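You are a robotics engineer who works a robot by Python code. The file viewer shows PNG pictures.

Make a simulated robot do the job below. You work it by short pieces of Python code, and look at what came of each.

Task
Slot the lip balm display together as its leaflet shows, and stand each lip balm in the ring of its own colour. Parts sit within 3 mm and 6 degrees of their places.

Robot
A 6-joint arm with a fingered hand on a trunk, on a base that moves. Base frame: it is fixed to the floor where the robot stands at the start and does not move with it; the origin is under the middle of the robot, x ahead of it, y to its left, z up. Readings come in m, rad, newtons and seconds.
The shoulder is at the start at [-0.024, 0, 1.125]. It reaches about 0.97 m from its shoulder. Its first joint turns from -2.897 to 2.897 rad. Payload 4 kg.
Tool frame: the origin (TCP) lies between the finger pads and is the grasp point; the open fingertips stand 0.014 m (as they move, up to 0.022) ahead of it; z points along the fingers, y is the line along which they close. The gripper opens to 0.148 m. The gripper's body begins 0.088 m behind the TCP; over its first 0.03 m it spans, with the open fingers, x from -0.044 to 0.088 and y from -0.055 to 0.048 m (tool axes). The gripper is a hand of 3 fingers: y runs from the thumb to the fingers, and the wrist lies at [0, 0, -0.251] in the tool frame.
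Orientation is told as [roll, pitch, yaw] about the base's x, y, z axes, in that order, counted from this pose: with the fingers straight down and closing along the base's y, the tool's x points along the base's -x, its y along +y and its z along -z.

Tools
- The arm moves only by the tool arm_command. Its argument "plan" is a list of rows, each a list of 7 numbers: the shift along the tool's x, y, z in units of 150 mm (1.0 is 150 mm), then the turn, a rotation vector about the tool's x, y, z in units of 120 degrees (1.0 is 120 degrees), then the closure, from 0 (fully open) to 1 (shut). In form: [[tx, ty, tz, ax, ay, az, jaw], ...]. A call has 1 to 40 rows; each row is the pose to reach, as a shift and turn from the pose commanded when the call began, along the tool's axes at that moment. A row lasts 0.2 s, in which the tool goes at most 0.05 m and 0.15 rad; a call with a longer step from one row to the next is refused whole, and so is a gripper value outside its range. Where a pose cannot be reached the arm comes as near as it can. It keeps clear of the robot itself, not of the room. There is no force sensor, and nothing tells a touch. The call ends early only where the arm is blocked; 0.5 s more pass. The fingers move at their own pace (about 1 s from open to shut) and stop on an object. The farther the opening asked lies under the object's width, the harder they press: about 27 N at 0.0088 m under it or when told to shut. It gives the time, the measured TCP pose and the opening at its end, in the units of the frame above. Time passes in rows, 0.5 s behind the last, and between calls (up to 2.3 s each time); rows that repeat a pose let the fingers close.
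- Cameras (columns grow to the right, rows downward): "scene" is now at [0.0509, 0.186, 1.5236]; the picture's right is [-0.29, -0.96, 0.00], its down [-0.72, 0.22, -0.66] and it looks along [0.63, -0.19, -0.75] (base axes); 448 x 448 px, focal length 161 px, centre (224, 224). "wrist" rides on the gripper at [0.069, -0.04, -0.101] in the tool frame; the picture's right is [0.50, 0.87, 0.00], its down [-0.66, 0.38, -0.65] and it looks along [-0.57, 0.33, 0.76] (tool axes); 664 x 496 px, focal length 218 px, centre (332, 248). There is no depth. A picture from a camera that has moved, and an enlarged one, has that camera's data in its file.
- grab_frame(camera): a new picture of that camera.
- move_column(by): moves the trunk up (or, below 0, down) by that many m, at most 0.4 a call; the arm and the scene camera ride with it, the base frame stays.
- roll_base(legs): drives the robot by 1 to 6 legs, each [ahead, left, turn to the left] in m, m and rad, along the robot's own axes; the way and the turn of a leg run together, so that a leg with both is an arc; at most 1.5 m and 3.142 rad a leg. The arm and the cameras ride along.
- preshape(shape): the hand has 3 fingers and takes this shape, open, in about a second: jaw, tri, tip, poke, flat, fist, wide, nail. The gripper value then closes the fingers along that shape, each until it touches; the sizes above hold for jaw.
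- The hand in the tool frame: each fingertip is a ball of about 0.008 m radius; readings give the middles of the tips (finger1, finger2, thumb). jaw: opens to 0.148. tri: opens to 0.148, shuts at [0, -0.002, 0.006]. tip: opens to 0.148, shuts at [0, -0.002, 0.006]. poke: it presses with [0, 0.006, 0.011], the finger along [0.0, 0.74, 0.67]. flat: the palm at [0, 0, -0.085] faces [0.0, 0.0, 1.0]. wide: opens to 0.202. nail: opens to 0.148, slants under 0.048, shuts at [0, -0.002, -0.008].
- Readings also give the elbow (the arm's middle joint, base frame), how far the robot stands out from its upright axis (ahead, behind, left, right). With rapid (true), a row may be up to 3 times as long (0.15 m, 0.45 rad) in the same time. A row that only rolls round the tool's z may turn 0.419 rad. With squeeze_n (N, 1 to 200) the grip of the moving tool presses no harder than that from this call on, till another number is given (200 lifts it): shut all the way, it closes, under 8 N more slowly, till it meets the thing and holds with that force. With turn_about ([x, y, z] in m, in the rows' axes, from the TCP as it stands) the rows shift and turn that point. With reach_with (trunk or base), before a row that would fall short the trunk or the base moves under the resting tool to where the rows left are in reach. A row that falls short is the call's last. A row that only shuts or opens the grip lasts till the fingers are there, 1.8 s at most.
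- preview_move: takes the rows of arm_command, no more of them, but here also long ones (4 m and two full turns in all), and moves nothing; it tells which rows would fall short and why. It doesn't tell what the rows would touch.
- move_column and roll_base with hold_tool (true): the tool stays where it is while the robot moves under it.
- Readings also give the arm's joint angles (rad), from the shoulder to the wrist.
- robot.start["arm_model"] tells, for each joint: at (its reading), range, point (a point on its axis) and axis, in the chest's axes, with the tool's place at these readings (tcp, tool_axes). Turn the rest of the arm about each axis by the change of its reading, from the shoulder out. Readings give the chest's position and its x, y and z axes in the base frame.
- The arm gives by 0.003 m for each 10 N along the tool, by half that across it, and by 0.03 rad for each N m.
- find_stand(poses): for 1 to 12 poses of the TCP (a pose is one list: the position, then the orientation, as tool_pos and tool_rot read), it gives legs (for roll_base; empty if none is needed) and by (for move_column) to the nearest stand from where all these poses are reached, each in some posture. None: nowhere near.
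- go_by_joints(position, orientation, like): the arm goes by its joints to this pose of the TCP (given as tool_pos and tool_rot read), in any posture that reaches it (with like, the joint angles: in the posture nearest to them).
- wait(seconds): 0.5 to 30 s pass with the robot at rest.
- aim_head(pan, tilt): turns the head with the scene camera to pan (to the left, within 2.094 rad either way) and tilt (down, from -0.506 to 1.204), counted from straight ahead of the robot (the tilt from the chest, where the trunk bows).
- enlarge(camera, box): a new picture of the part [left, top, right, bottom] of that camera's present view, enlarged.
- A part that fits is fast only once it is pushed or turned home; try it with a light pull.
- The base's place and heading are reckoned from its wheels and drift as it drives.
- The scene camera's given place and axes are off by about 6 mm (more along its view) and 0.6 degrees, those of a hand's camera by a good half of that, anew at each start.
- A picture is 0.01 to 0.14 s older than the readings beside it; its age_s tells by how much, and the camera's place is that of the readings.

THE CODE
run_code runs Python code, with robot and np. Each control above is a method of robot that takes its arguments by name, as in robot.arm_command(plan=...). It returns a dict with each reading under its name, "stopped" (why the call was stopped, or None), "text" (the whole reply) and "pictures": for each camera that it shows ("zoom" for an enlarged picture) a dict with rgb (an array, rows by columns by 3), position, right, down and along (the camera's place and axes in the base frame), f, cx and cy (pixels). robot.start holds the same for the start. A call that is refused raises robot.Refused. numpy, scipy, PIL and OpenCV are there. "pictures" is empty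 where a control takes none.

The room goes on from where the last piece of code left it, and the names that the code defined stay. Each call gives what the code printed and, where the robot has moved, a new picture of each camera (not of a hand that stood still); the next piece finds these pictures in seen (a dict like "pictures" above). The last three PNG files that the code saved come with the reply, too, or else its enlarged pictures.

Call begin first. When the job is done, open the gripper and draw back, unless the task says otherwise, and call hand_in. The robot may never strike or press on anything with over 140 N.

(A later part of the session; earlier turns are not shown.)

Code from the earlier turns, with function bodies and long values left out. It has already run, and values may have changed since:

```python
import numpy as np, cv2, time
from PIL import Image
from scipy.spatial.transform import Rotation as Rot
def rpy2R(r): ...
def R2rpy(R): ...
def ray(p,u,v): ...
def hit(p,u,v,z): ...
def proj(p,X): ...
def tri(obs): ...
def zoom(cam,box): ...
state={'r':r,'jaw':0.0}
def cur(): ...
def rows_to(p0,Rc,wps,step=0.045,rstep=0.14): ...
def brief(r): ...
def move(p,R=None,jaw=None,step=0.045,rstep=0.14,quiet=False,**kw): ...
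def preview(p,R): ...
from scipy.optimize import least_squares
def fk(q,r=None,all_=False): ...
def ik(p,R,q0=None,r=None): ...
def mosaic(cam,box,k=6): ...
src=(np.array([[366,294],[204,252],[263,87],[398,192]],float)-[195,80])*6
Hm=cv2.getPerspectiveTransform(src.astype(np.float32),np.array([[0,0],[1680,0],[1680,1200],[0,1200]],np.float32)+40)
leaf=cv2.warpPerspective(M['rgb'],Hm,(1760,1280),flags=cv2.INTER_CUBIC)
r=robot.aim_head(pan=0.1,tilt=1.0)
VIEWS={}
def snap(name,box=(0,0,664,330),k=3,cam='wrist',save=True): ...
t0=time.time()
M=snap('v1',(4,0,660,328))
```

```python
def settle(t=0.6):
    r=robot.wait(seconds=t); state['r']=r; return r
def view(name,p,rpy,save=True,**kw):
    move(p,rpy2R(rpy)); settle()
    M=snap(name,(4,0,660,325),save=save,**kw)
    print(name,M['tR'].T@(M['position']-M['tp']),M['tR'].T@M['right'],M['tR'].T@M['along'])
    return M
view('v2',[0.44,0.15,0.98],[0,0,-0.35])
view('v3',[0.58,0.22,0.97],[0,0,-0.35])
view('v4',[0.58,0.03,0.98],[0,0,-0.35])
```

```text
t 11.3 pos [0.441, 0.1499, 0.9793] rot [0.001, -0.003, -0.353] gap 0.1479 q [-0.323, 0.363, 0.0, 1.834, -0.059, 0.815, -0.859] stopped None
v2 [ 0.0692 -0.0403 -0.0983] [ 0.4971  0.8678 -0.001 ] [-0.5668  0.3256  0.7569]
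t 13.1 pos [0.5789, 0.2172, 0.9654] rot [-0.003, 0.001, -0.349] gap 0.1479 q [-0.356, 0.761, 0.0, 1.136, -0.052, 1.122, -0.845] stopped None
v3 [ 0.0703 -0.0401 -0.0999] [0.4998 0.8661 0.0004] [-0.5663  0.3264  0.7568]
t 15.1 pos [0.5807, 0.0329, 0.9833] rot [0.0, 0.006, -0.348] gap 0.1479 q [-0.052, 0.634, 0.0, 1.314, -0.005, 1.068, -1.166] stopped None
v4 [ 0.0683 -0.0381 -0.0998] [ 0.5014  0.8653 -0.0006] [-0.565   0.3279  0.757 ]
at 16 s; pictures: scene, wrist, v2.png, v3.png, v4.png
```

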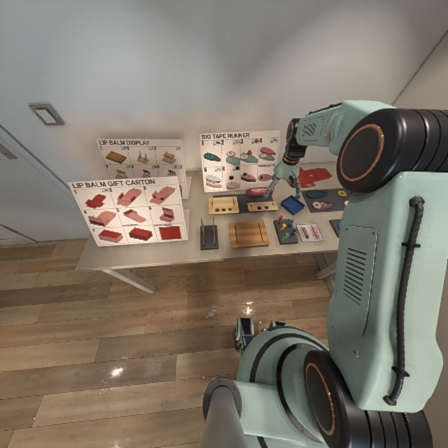

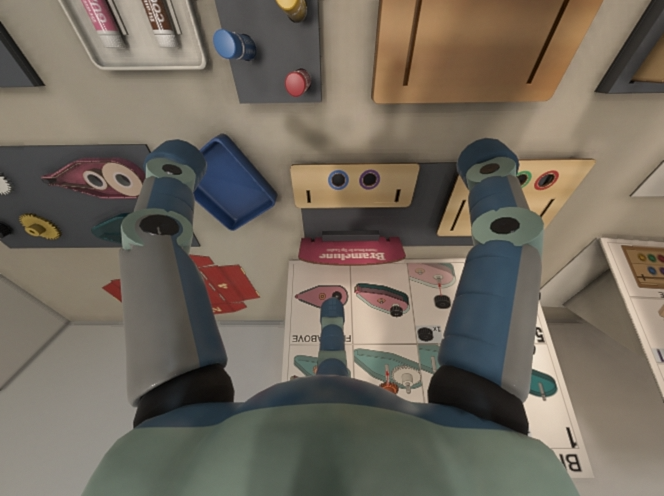

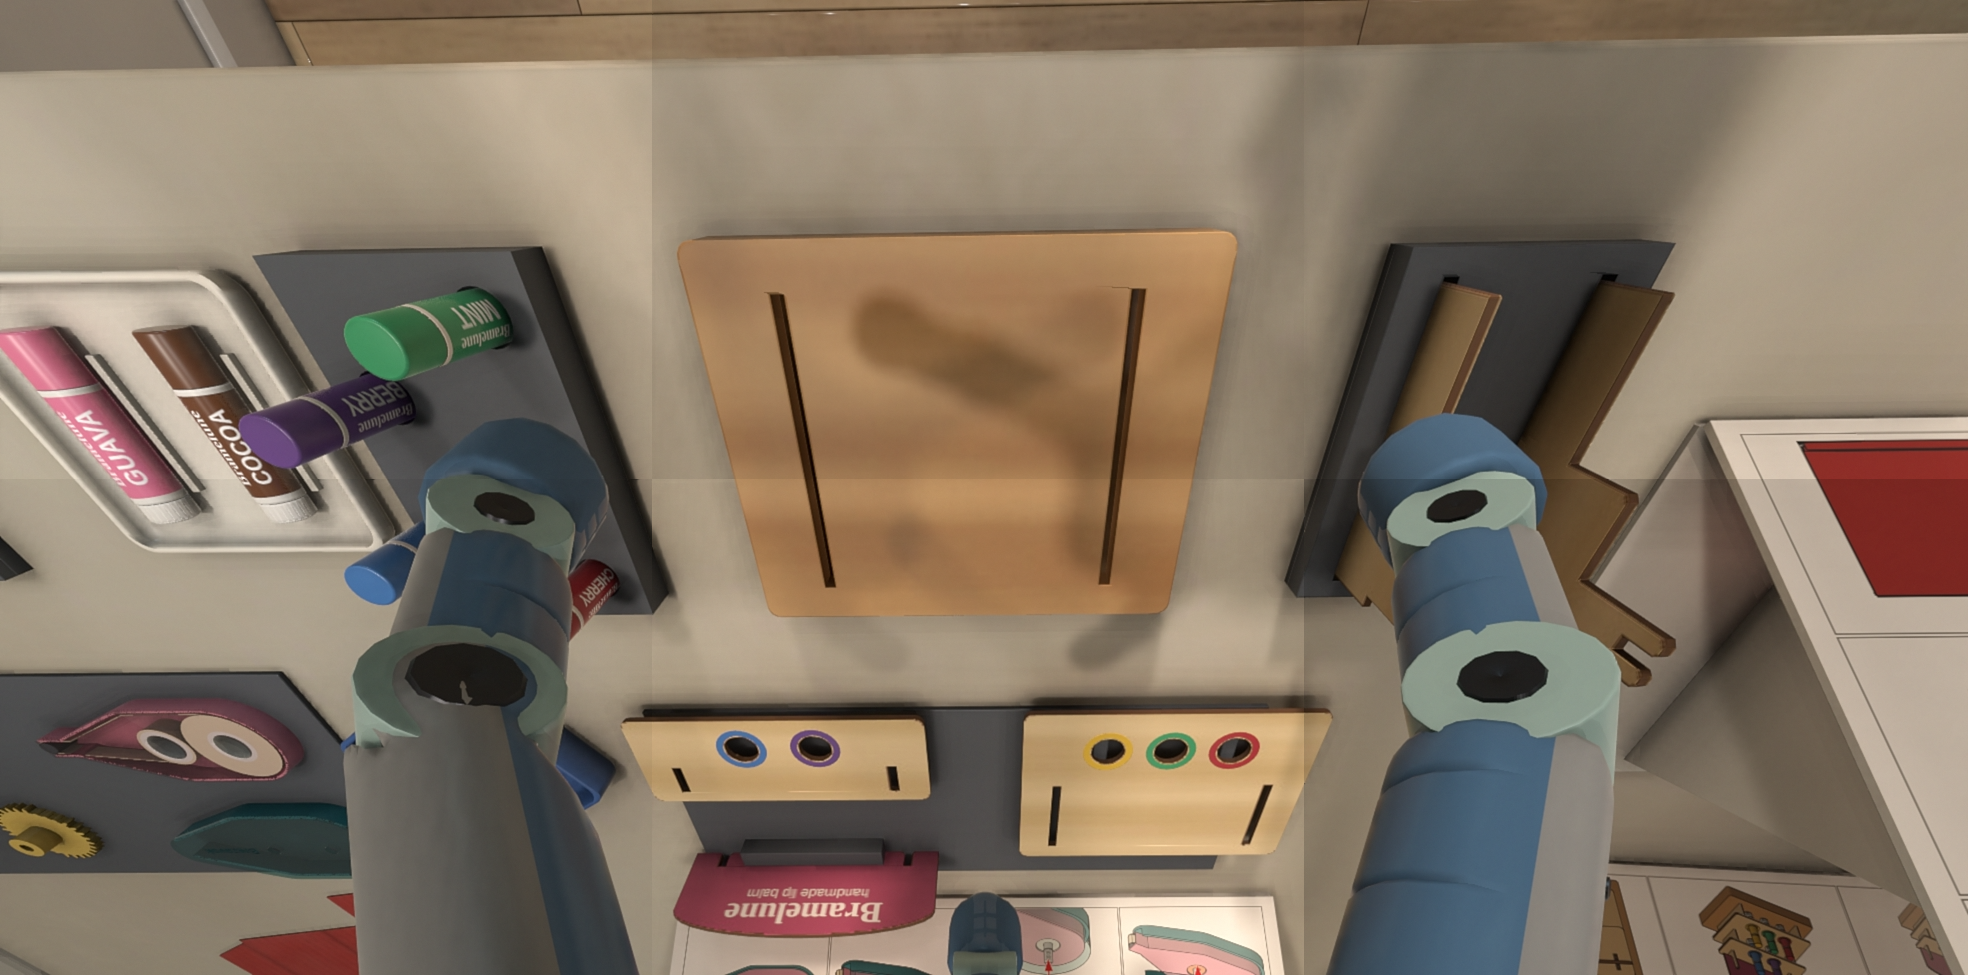

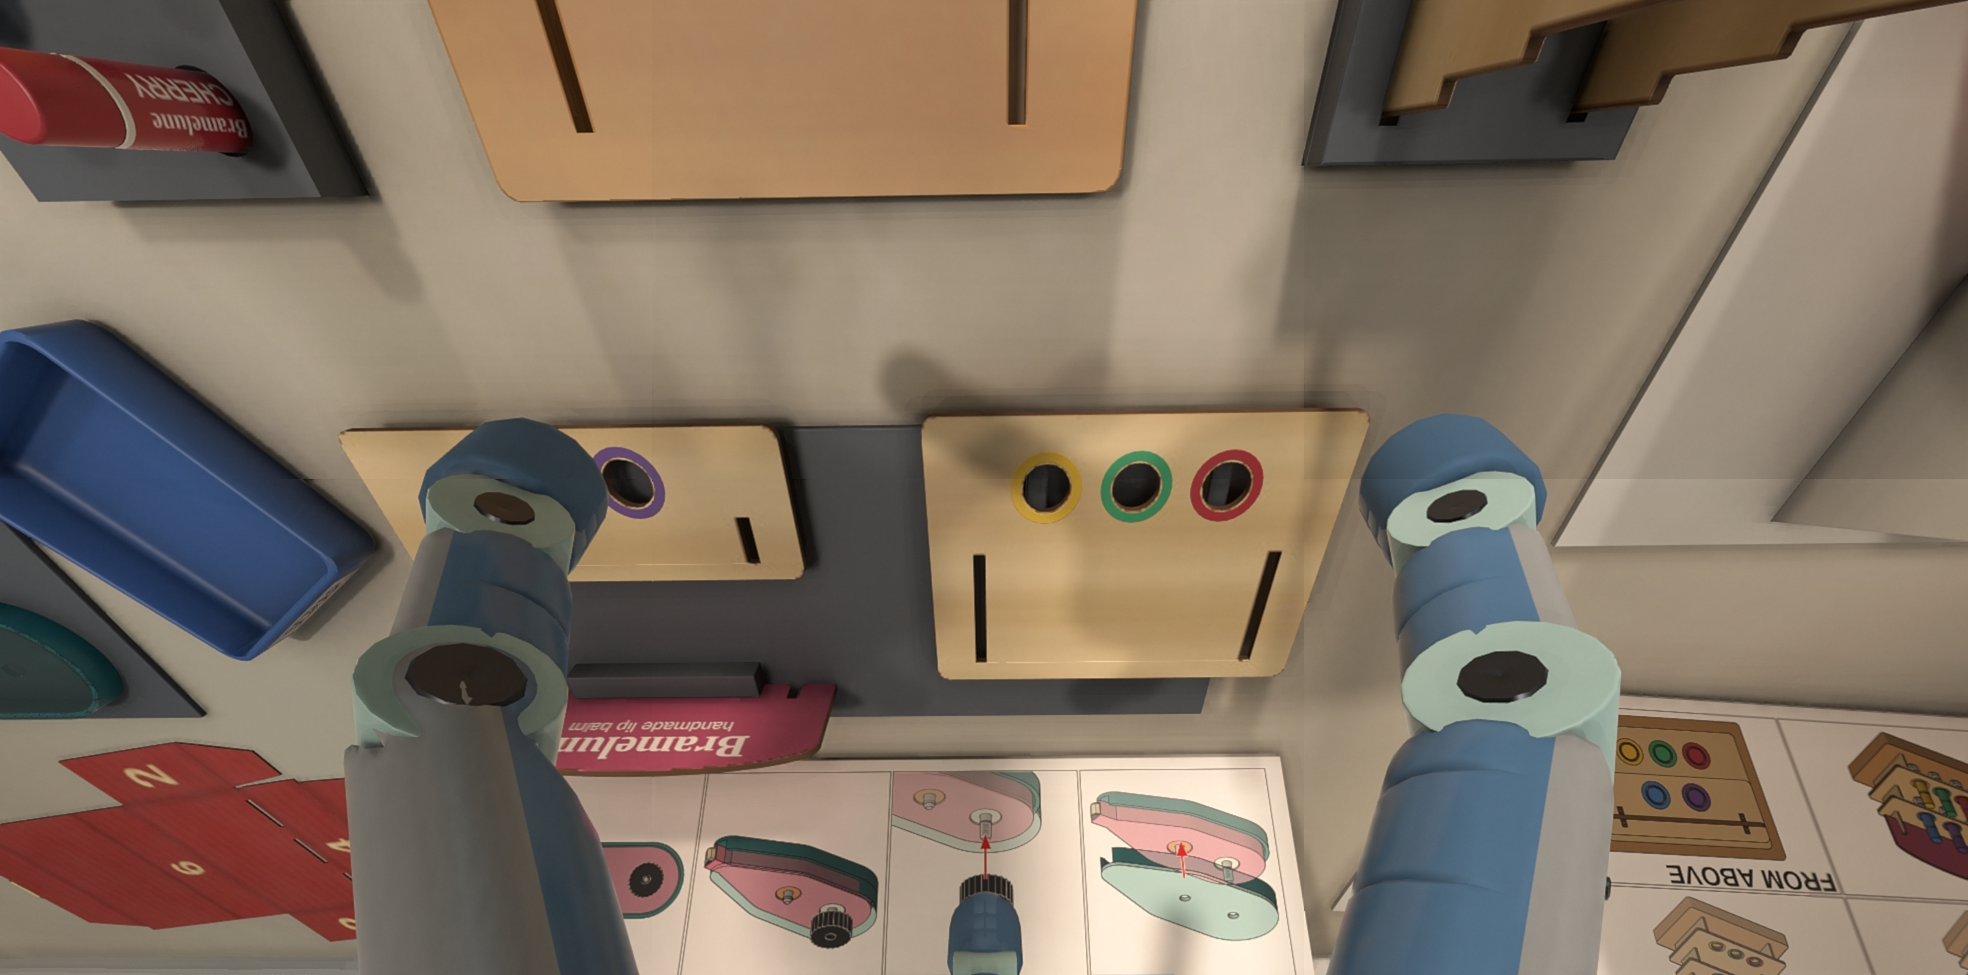

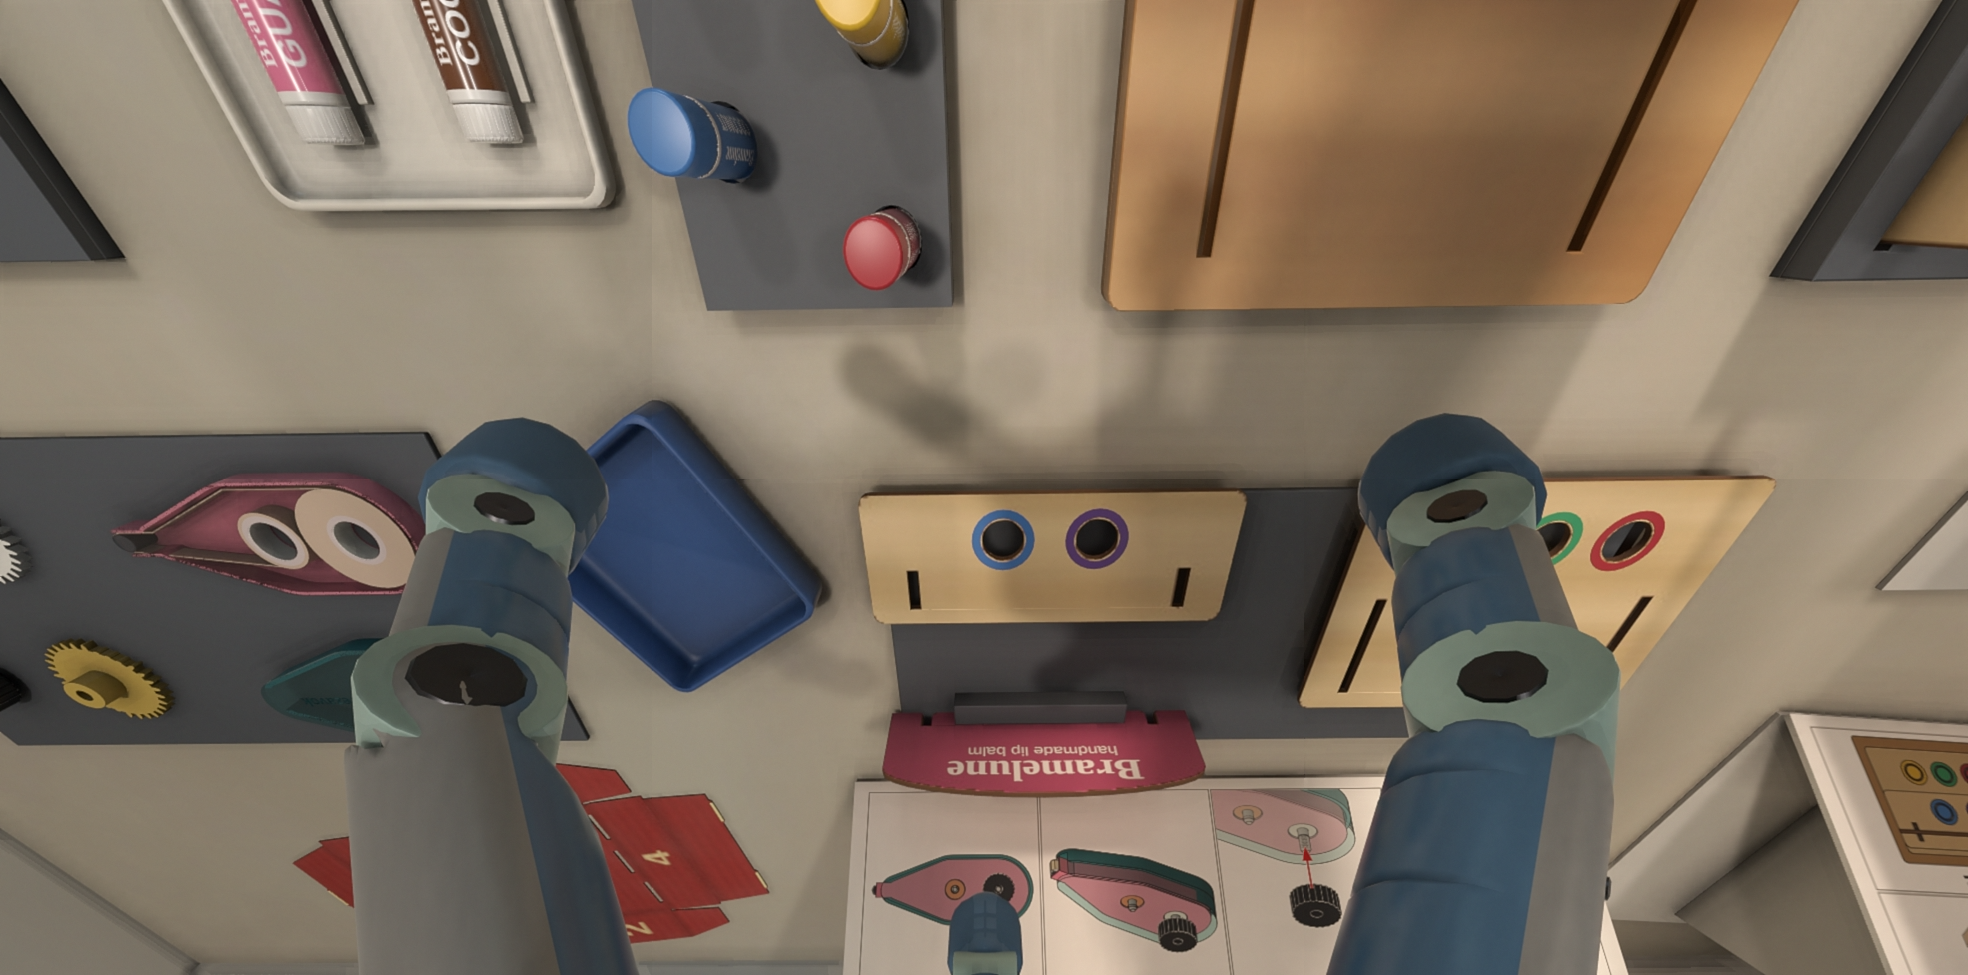

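```python
view('v5',[0.46,0.21,0.99],[0,0,1.2])
move([0.50,0.17,1.0],rpy2R([0,0,-0.35]))
view('v6',[0.50,0.14,0.98],[0,0,-1.9])
view('v7',[0.46,0.16,1.0],[0,0,-3.3])
```

```text
t 18.4 pos [0.4608, 0.2096, 0.9927] rot [-0.004, -0.001, 1.194] gap 0.1479 q [-0.422, 0.435, 0.0, 1.672, -0.07, 0.913, -2.304] stopped None
v5 [ 0.0682 -0.0412 -0.0995] [ 0.5011  0.8654 -0.0003] [-0.567   0.3285  0.7554]
t 21.9 pos [0.5028, 0.1716, 1.0] rot [0.002, 0.003, -0.349] gap 0.1479 q [-0.326, 0.482, 0.0, 1.553, -0.047, 0.981, -0.871] stopped None
t 24.7 pos [0.4996, 0.1404, 0.9789] rot [0.0, 0.002, -1.898] gap 0.1479 q [-0.271, 0.478, 0.0, 1.623, -0.044, 0.913, 0.621] stopped None
v6 [ 0.0686 -0.0414 -0.0996] [ 0.5008  0.8655 -0.0016] [-0.5653  0.3285  0.7566]
t 27.9 pos [0.4588, 0.1584, 1.0004] rot [0.0, 0.0, 2.979] gap 0.1479 q [-0.332, 0.375, 0.0, 1.738, -0.056, 0.904, 2.094] stopped None
v7 [ 0.0683 -0.0388 -0.0993] [0.5    0.866  0.0015] [-0.5673  0.3262  0.7561]
at 28 s; pictures: scene, wrist, v5.png, v6.png, v7.png
```

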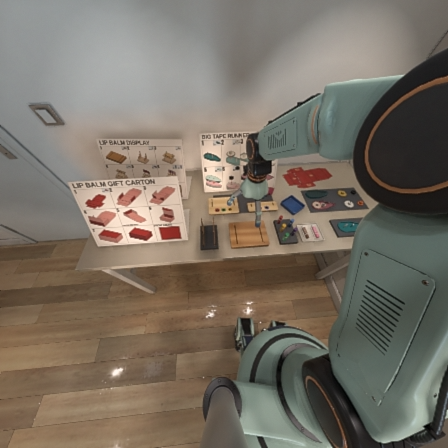

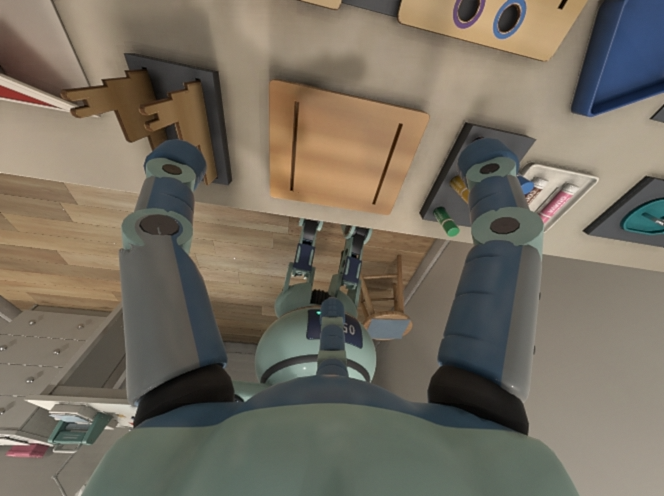

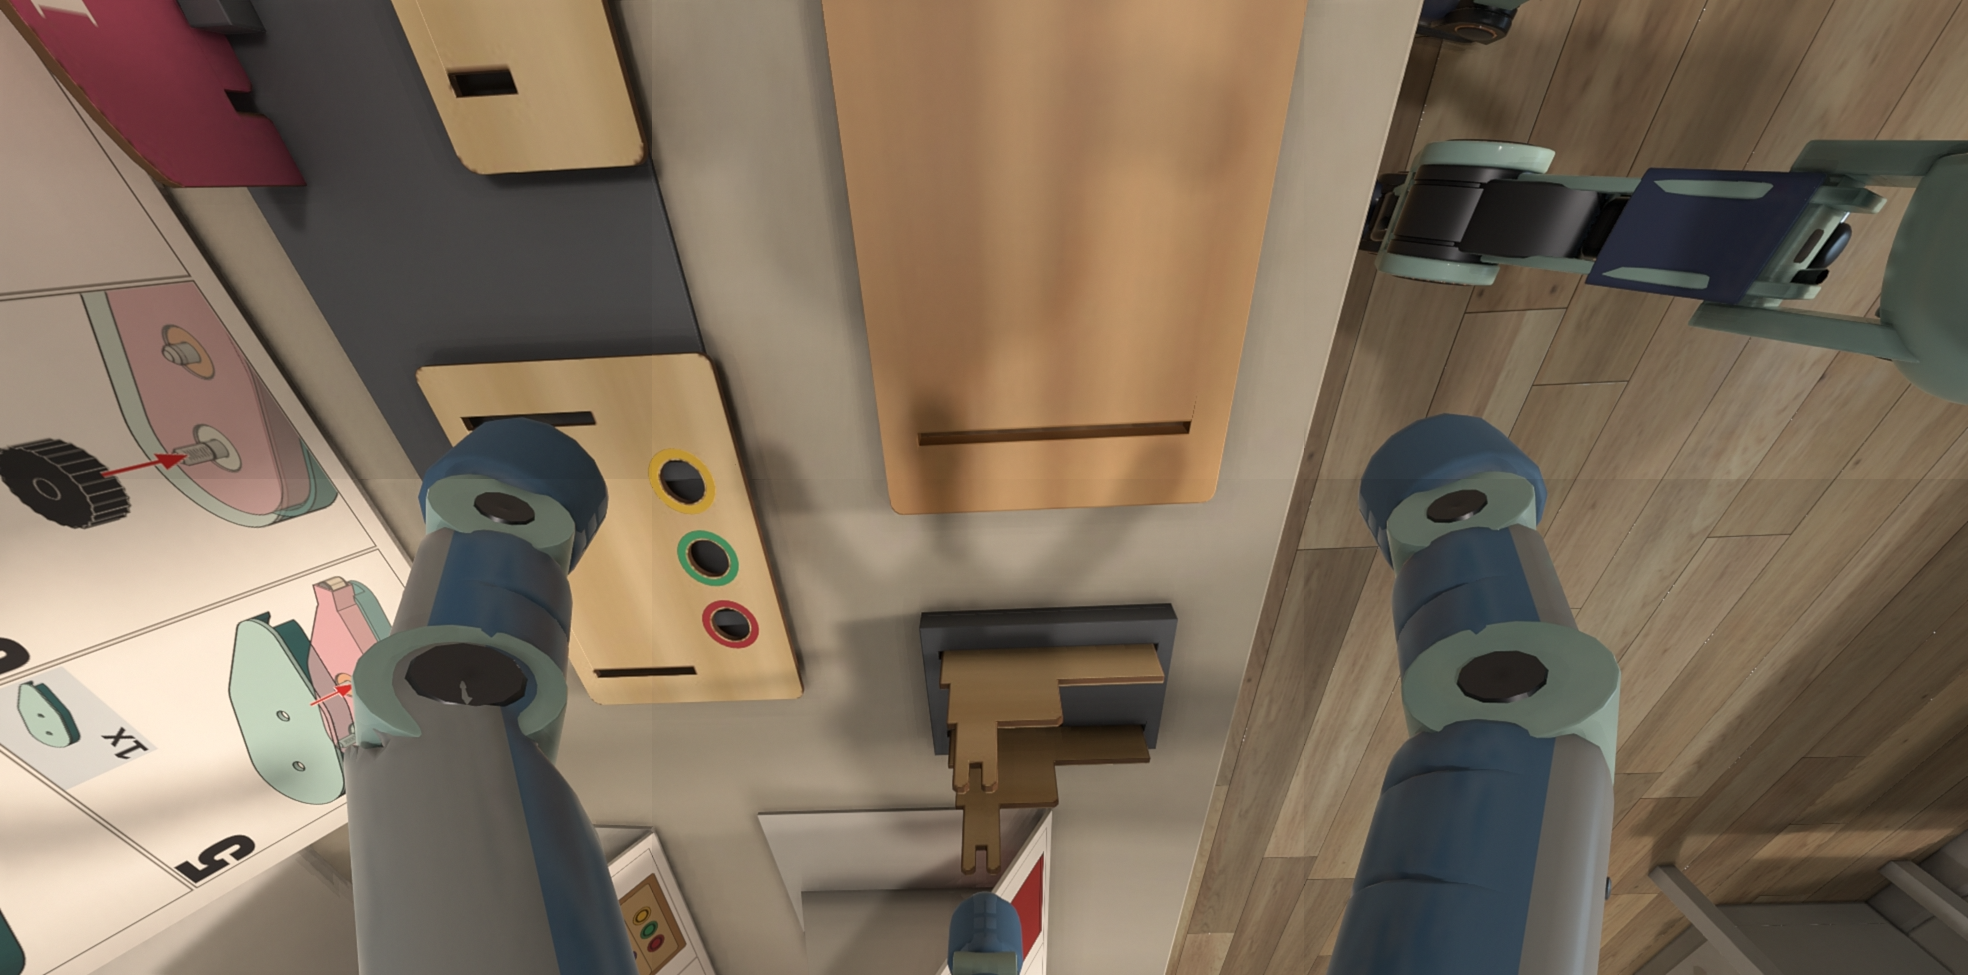

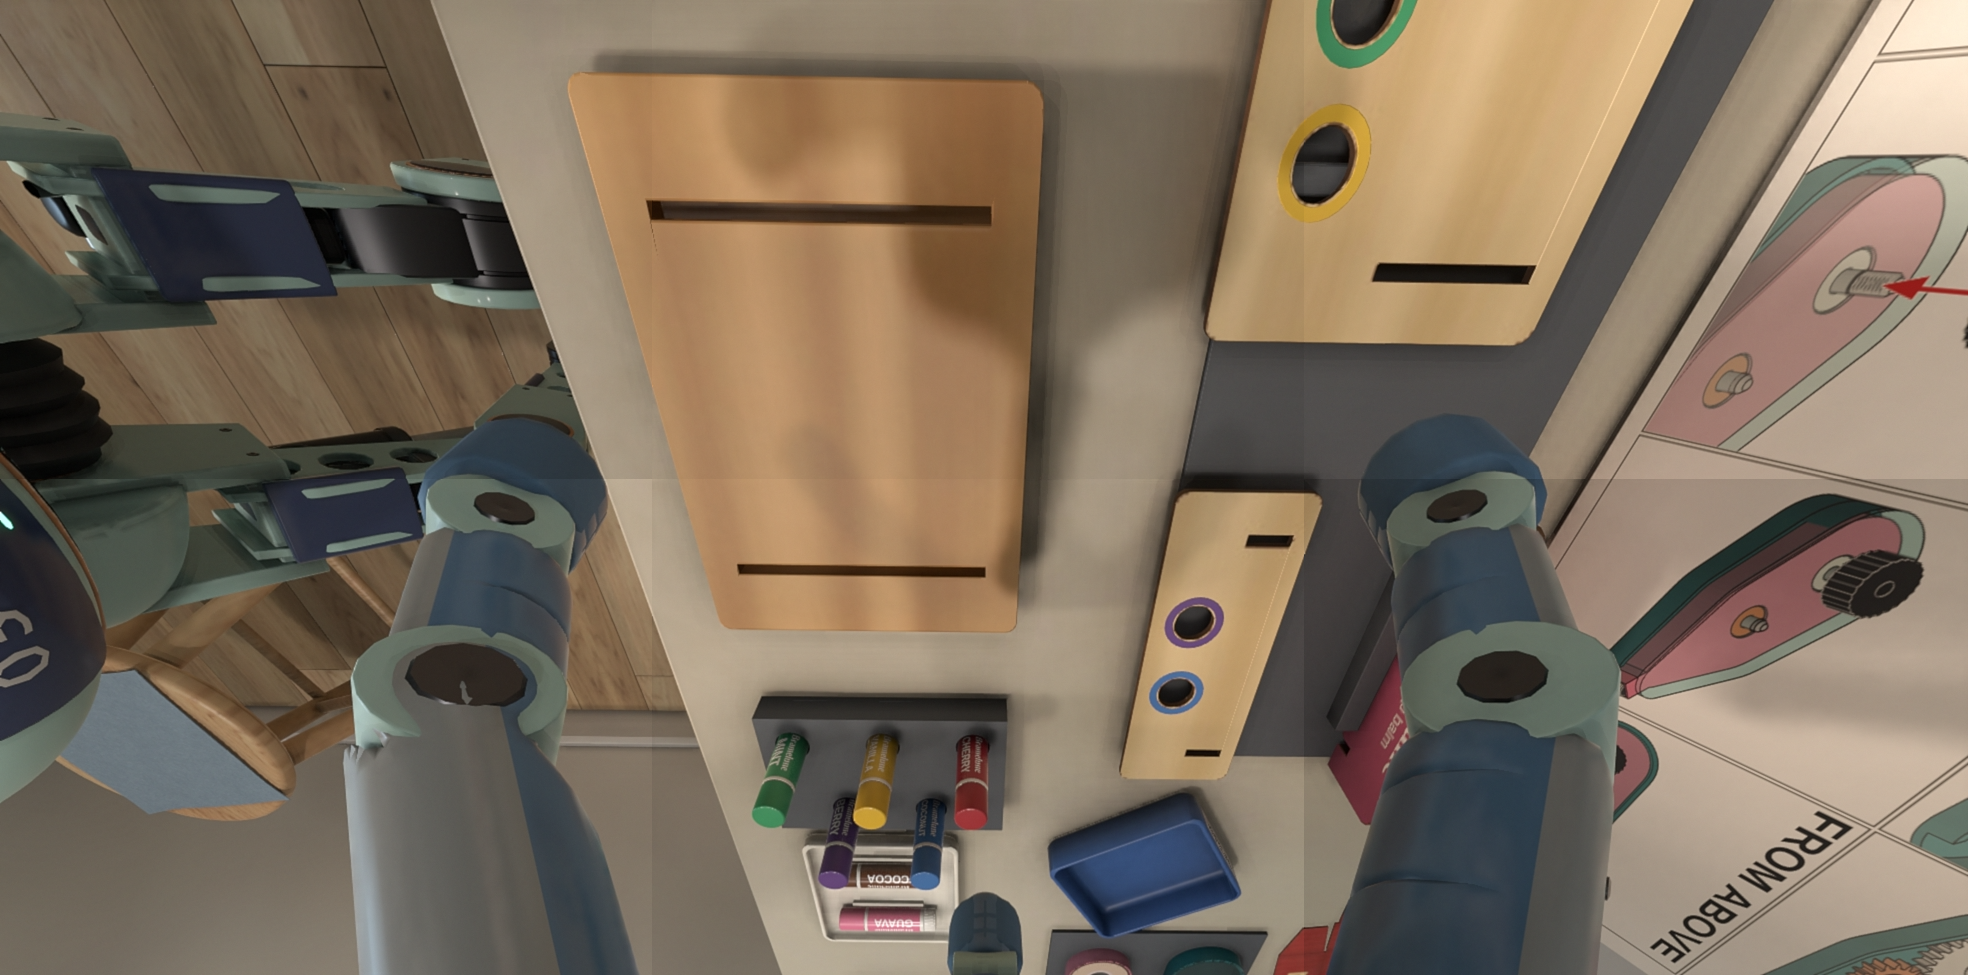

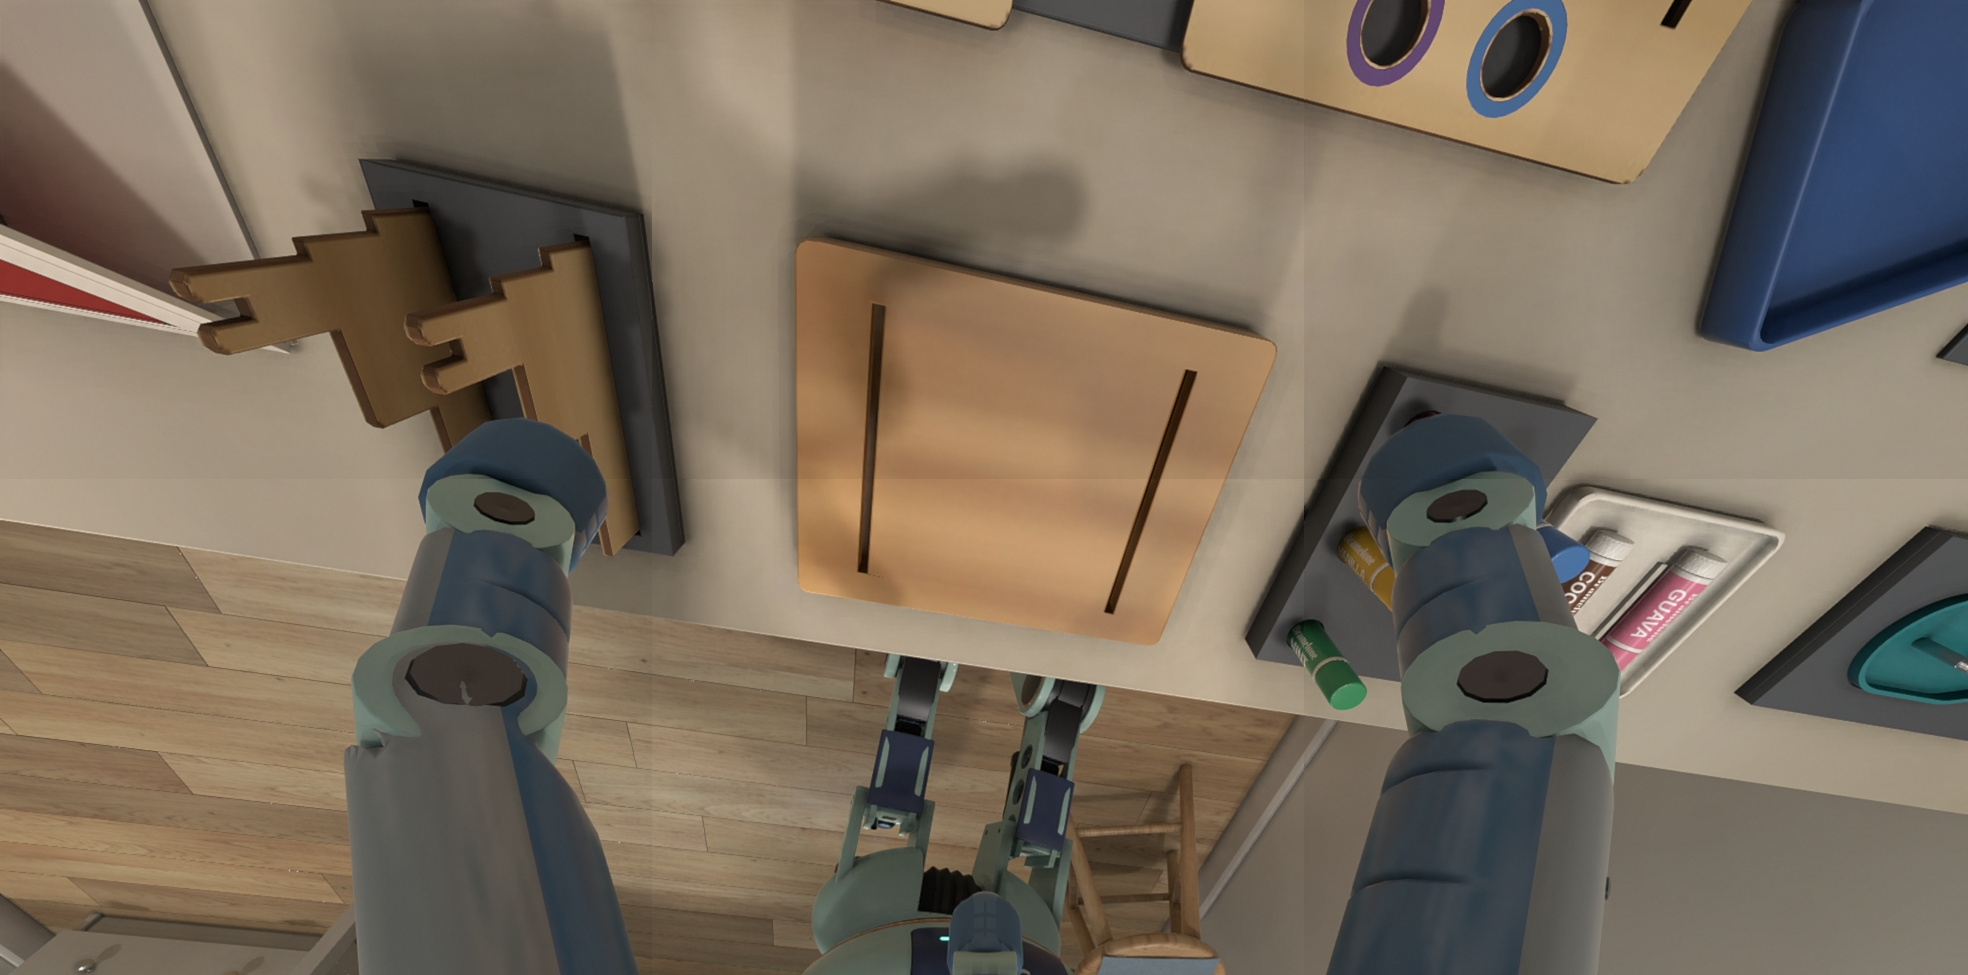

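```python
OBS={'v1':{'Rf':(825,69),'Rb':(736,384),'Lf':(1118,290),'Lb':(984,523),'ye':(915,681),'gr':(967,705),'re':(1015,726),'pu':(631,544)},
'v2':{'Rf':(777,294),'Rb':(830,586),'Lf':(1138,290),'Lb':(1104,583),'bl':(741,749),'pu':(815,748),'ye':(1108,751),'gr':(1171,750),'re':(1234,750)},
'v3':{'Rb':(585,132),'Lb':(1017,124),'pu':(629,483),'ye':(1046,487),'gr':(1136,486),'re':(1227,485)},
'v4':{'Rb':(1204,257),'Lb':(1575,251),'bl':(1003,539),'pu':(1097,538),'re':(1627,540)},
'v5':{'Lf':(1189,428),'Lb':(919,440),'ye':(682,481),'gr':(708,558),'re':(730,624)},
'v6':{'Lf':(648,210),'Lb':(991,216),'Rf':(738,569),'Rb':(985,572),'ye':(1325,163),'pu':(1194,622),'bl':(1176,692)},
'v7':{'Lb':(879,305),'Lf':(863,572),'Rb':(1190,371),'Rf':(1109,612),'bl':(1517,53)}}
def camR(p):
    R=np.stack([p['right'],p['down'],p['along']],1); u,s,vt=np.linalg.svd(R); return u@vt
def adj(p,d):
    R=camR(p); q=dict(p)
    q['position']=np.array(p['position'])+R@d[:3]
    R=R@Rot.from_rotvec(d[3:6]).as_matrix()
    q['right'],q['down'],q['along']=R.T
    return q
names=sorted({k for v in OBS.values() for k in v})
X0=np.array([tri([(VIEWS[v],*o[n]) for v,o in OBS.items() if n in o])[0] for n in names])
def res(x,pv=False):
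    X=x[6:6+3*len(names)].reshape(-1,3);out=[]
    for i,(v,o) in enumerate(OBS.items()):
        c=adj(VIEWS[v],x[:6])
        if pv:
            d=x[6+3*len(names)+6*i:][:6]; c=adj(c,d); out.append(d/np.r_[[0.0006]*3,[0.001]*3])
        for n,uv in o.items(): out.append(proj(c,X[names.index(n)])-uv)
    out.append(x[:6]/np.r_[[0.004]*3,[0.008]*3])
    return np.concatenate(out)
x0=np.r_[np.zeros(6),X0.ravel()]
print('before',np.sqrt(np.mean(res(x0)**2)))
s=least_squares(res,x0,x_scale=0.001);print('after',np.sqrt(np.mean(s.fun**2)),s.x[:6])
for n,X in zip(names,s.x[6:].reshape(-1,3)):print(n,X)
s2=least_squares(res,np.r_[s.x,np.zeros(42)],args=(True,),x_scale=0.001);print('after pv',np.sqrt(np.mean(s2.fun**2)),s2.x[:6])
print(s2.x[-42:].reshape(7,6)*1000)
for n,X in zip(names,s2.x[6:-42].reshape(-1,3)):print(n,X)
```

```text
before 1.9062967805918716
after 1.355685825898197 [ 0.0008 -0.0028  0.0034 -0.0026 -0.0031 -0.0009]
Lb [0.4864 0.2104 0.8137]
Lf [0.3822 0.1909 0.8132]
Rb [0.5084 0.0931 0.8136]
Rf [0.404  0.0733 0.8125]
bl [0.6152 0.0469 0.8109]
gr [0.5765 0.2754 0.8103]
pu [0.6077 0.0865 0.8109]
re [0.5698 0.3084 0.8111]
ye [0.5833 0.2425 0.8093]
after pv 0.5310973186205719 [ 0.     -0.0004 -0.0001 -0.0042 -0.0008  0.0002]
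[[-0.4176 -0.3105  0.1595  0.3405 -0.3579  0.026 ]
 [ 0.0116  0.6559  0.2186 -0.3467  0.1648 -0.1046]
 [ 0.4386  0.2377 -0.1094 -0.2236  0.0571  0.5276]
 [-0.3322 -0.163  -0.338   0.0701 -0.2721 -0.1378]
 [ 0.8633 -0.2575  0.1046  0.1462  1.1126 -0.3756]
 [ 0.0495  0.0389  0.3765 -0.2634 -0.1821  0.3743]
 [-0.613  -0.2105 -0.4138  0.2119 -0.5354 -0.3072]]
Lb [0.4864 0.2104 0.8181]
Lf [0.3825 0.1906 0.8183]
Rb [0.5085 0.0931 0.8175]
Rf [0.4043 0.0733 0.8174]
bl [0.6157 0.0469 0.8146]
gr [0.5758 0.275  0.8159]
pu [0.6079 0.0863 0.8149]
re [0.5695 0.3082 0.8161]
ye [0.5826 0.2421 0.8149]
at 28 s; pictures: none, as the robot has not moved
```

```python
DM=s2.x[:6].copy()
CAM={v:adj(adj(VIEWS[v],DM),s2.x[-42:].reshape(7,6)[i]) for i,v in enumerate(OBS)}
P={n:X for n,X in zip(names,s2.x[6:-42].reshape(-1,3))}
O=(P['Lb']+P['Lf']+P['Rb']+P['Rf'])/4
d=P['Lb']+P['Rb']-P['Lf']-P['Rf']; TH=np.arctan2(d[1],d[0]); print(O,TH,np.degrees(TH))
E=Rot.from_euler('z',TH).as_matrix()
def K2W(x): return np.array(x,float)@E.T+O
def W2K(x): return (np.array(x,float)-O)@E
for n in P: print(n,W2K(P[n])*1000)
def rect(c,o,a,b,ar,br,ppm=6,grid=10,label=True):
    # plane o + s*a + t*b (world); s to the right, t upward; ranges in mm
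    s=(ar[0]+(np.arange(int((ar[1]-ar[0])*ppm))+0.5)/ppm)/1000; t=(br[1]-(np.arange(int((br[1]-br[0])*ppm))+0.5)/ppm)/1000
    X=np.array(o)+s[None,:,None]*np.array(a)+t[:,None,None]*np.array(b)
    uv=proj(c,X).astype(np.float32)-0.5
    im=cv2.remap(c['rgb'],uv[...,0],uv[...,1],cv2.INTER_CUBIC)
    if grid:
        ov=im.copy()
        for g in np.arange(np.ceil(ar[0]/grid)*grid,ar[1],grid):
            x=int(round((g-ar[0])*ppm)); cv2.line(ov,(x,0),(x,im.shape[0]),(0,255,255),1)
        for g in np.arange(np.ceil(br[0]/grid)*grid,br[1],grid):
            y=int(round((br[1]-g)*ppm)); cv2.line(ov,(0,y),(im.shape[1],y),(0,255,255),1)
        im=cv2.addWeighted(ov,0.3,im,0.7,0)
        for g in np.arange(np.ceil(ar[0]/grid)*grid,ar[1],grid):
            x=int(round((g-ar[0])*ppm)); cv2.putText(im,'%g'%g,(x+2,12),0,0.4,(255,255,0),1)
        for g in np.arange(np.ceil(br[0]/grid)*grid,br[1],grid):
            y=int(round((br[1]-g)*ppm)); cv2.putText(im,'%g'%g,(2,y-2),0,0.4,(255,255,0),1)
    return im
def save(im,n): Image.fromarray(im).save(n+'.png')
# side panel prong tips
print('tips R panel',W2K(tri([(CAM['v5'],962,790),(CAM['v7'],412,325),(CAM['v1'],1213,708)])[0]),W2K(tri([(CAM['v5'],990,789),(CAM['v7'],428,378),(CAM['v1'],1233,690)])[0]))
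print('tips L panel',W2K(tri([(CAM['v5'],969,871),(CAM['v7'],176,280),(CAM['v1'],1302,754)])[0]),W2K(tri([(CAM['v5'],993,871),(CAM['v7'],204,336),(CAM['v1'],1324,738)])[0]))
save(rect(CAM['v2'],O,-E[:,1],E[:,0],(-100,100),(-80,80),ppm=7),'a')
save(rect(CAM['v3'],K2W([0,0,-0.002]),-E[:,1],E[:,0],(-200,-10),(90,220),ppm=7),'b')
save(rect(CAM['v4'],K2W([0,0,-0.002]),-E[:,1],E[:,0],(-10,190),(90,220),ppm=7),'c')
```

```text
[0.4454 0.1419 0.8178] 0.18799892078633415 10.771544714071231
Lb [53.0545 59.7016  0.3092]
Lf [-52.6906  59.6658   0.4624]
Rb [ 52.8322 -59.7016  -0.3377]
Rf [-53.1961 -59.6658  -0.4338]
bl [ 149.533  -125.1237   -3.244 ]
gr [153.0217 106.3802  -1.879 ]
pu [149.2573 -84.923   -2.8747]
re [152.9636 140.1643  -1.72  ]
ye [153.5289  72.8676  -2.916 ]
tips R panel [0.0412 0.1641 0.0905] [0.0298 0.1636 0.0916]
tips L panel [0.0414 0.2167 0.0898] [0.03   0.2167 0.0904]
at 28 s; pictures: a.png, b.png, c.png
```

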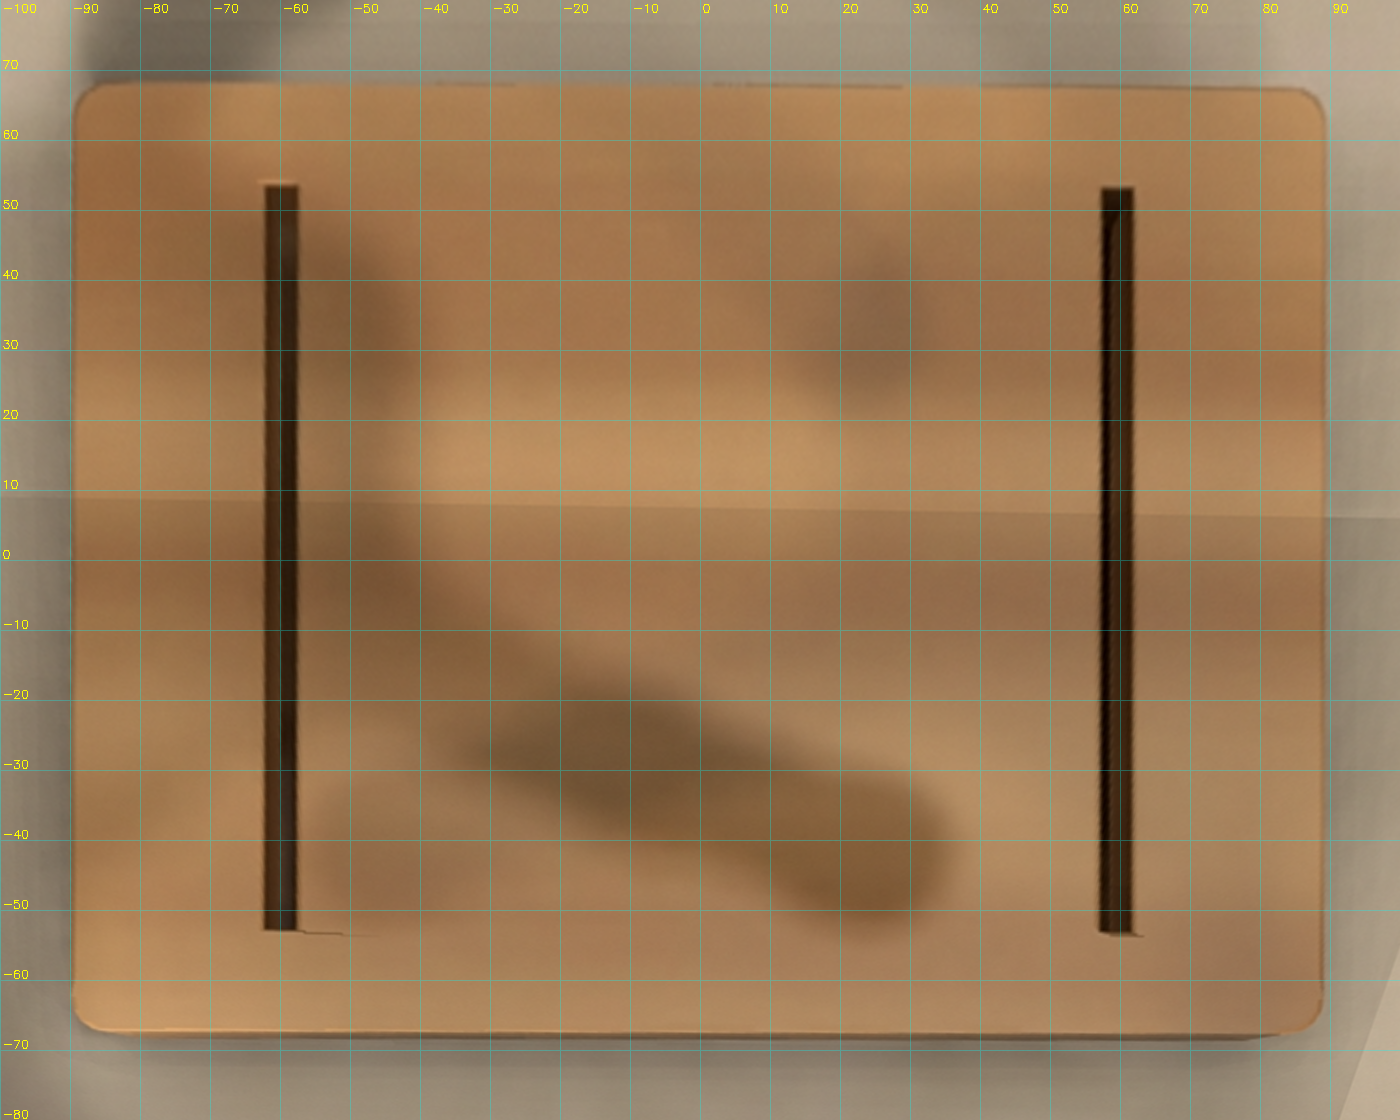

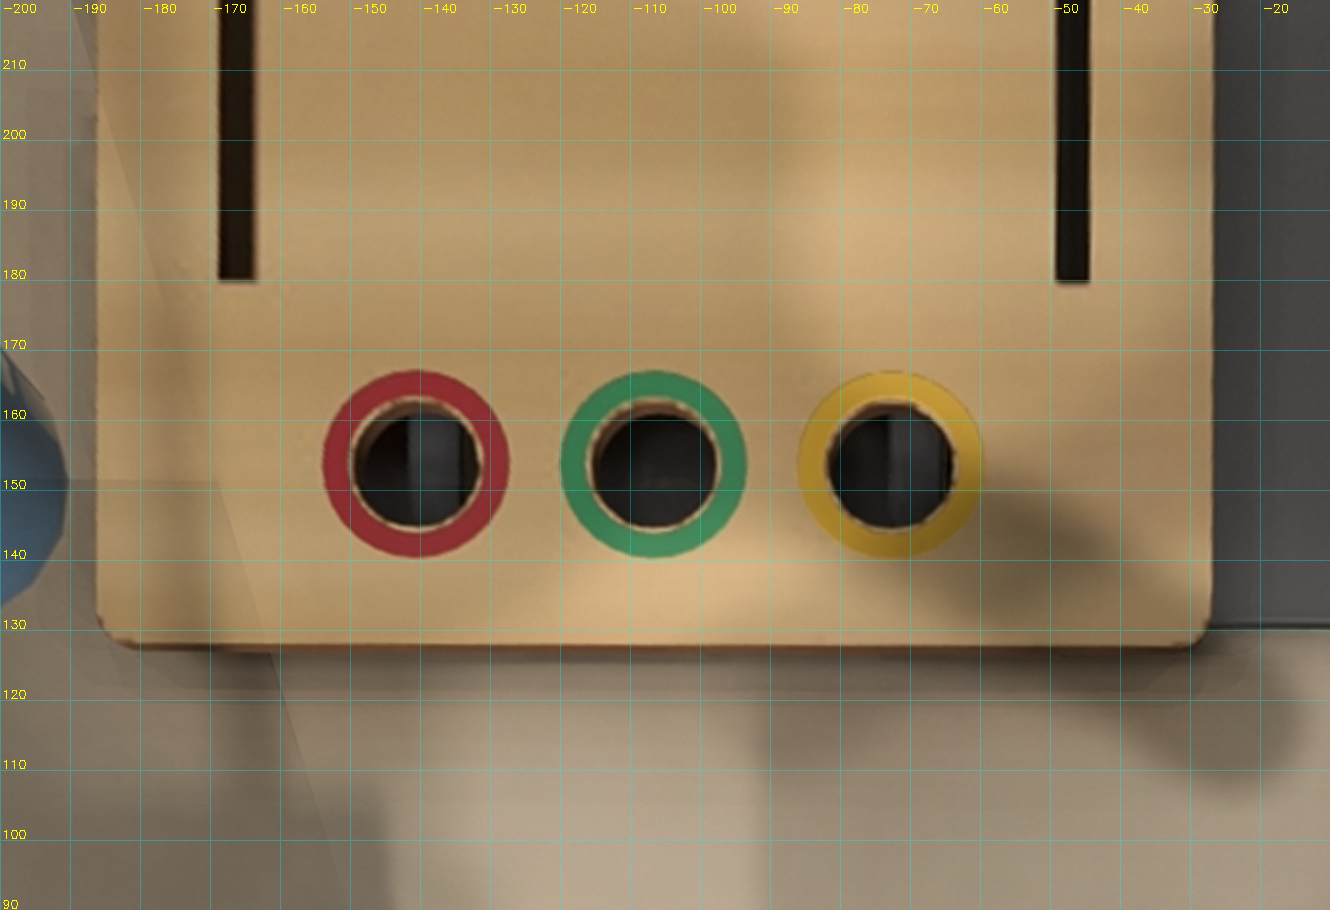

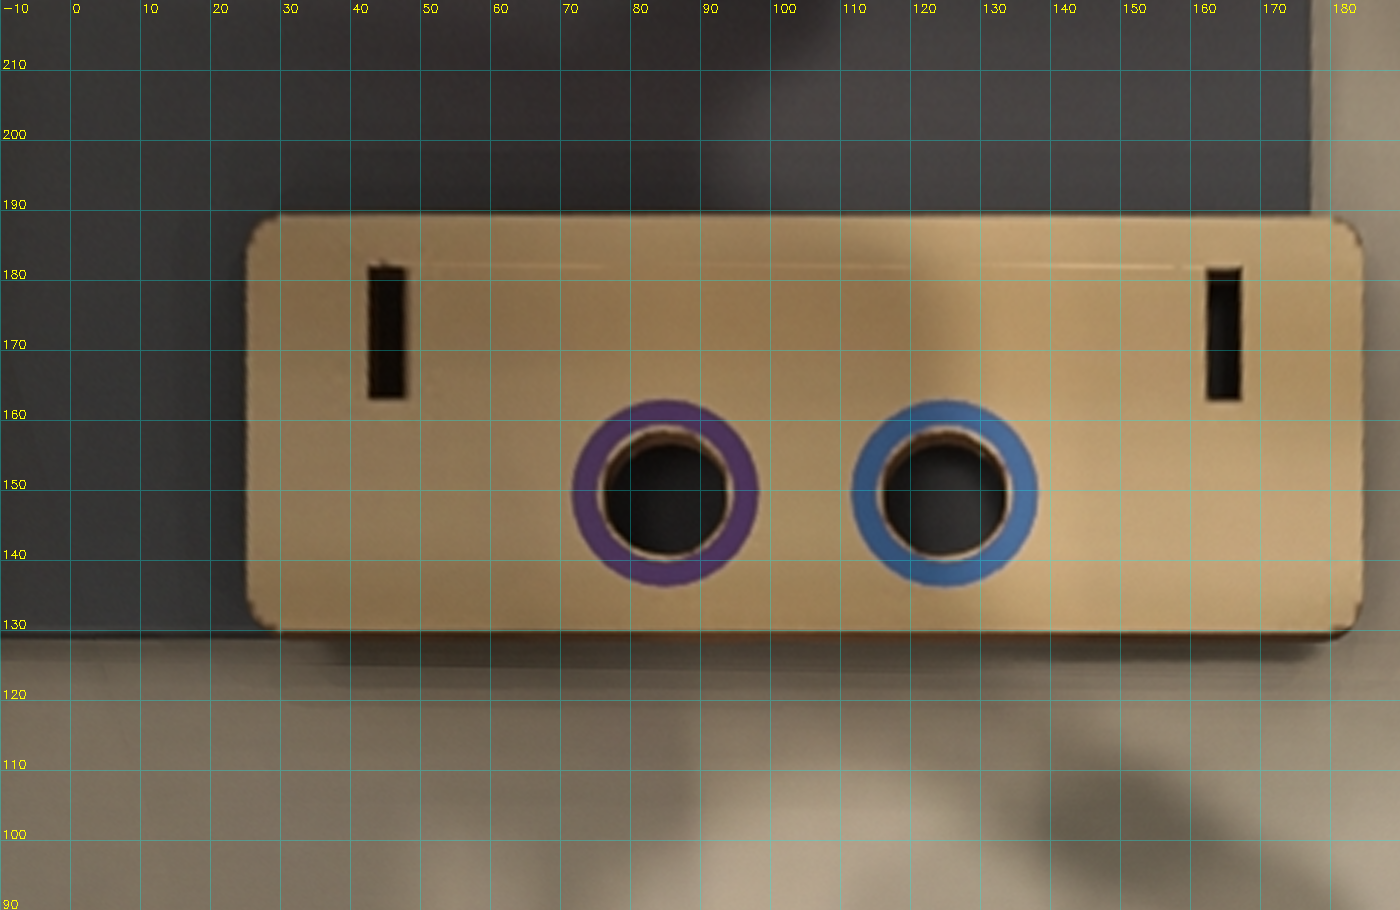

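```python
move([0.46,0.14,1.02],rpy2R([0,0,-1.5]))
def grip(j,n=1,quiet=False,**kw):
    r=robot.arm_command(plan=[[0,0,0,0,0,0,float(j)]]*n,**kw); state['r']=r; state['jaw']=float(j)
    if not quiet: print('jaw',j,'gap',r['finger_gap'],'tips',r['fingertips'],r['stopped'])
    return r
ims=[]
for j in [0.15,0.3,0.45,0.6,0.75,0.85,0.93,1.0]:
    r=grip(j)
    if j in (0.3,0.6,0.85,1.0): ims.append(robot.grab_frame(camera='wrist')['pictures']['wrist']['rgb'])
save(np.vstack([np.hstack(ims[:2]),np.hstack(ims[2:])]),'a')
M=snap('shut',(222,165,443,330),k=3)
```

```text
t 31.4 pos [0.4589, 0.1413, 1.0198] rot [-0.003, -0.002, -1.496] gap 0.1479 q [-0.298, 0.34, 0.0, 1.733, -0.051, 0.944, 0.251] stopped None
jaw 0.15 gap 0.1251 tips [[0.0592, 0.0353, 0.0073], [-0.059, 0.0347, 0.0073], [0.0003, -0.0694, 0.0058]] None
jaw 0.3 gap 0.1025 tips [[0.051, 0.0306, 0.0051], [-0.0509, 0.0299, 0.0063], [-0.0004, -0.0594, 0.0062]] None
jaw 0.45 gap 0.0753 tips [[0.0394, 0.0235, 0.0058], [-0.0382, 0.0231, 0.0063], [0.0003, -0.0463, 0.0065]] None
jaw 0.6 gap 0.0575 tips [[0.0307, 0.0184, 0.0052], [-0.0314, 0.0178, 0.0065], [0.0, -0.0366, 0.0068]] None
jaw 0.75 gap 0.0378 tips [[0.0221, 0.0134, 0.0058], [-0.0231, 0.0131, 0.0049], [-0.0012, -0.0259, 0.0057]] None
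jaw 0.85 gap 0.0223 tips [[0.0158, 0.0086, 0.0048], [-0.0158, 0.0088, 0.0057], [0.0005, -0.018, 0.0047]] None
jaw 0.93 gap 0.0092 tips [[0.0098, 0.0045, 0.0051], [-0.01, 0.0056, 0.0057], [-0.0004, -0.0121, 0.0061]] None
jaw 1.0 gap 0.0001 tips [[0.0058, 0.0027, 0.0057], [-0.0056, 0.0027, 0.0059], [-0.0004, -0.0053, 0.0058]] None
at 41 s; pictures: scene, wrist, a.png, shut.png
```

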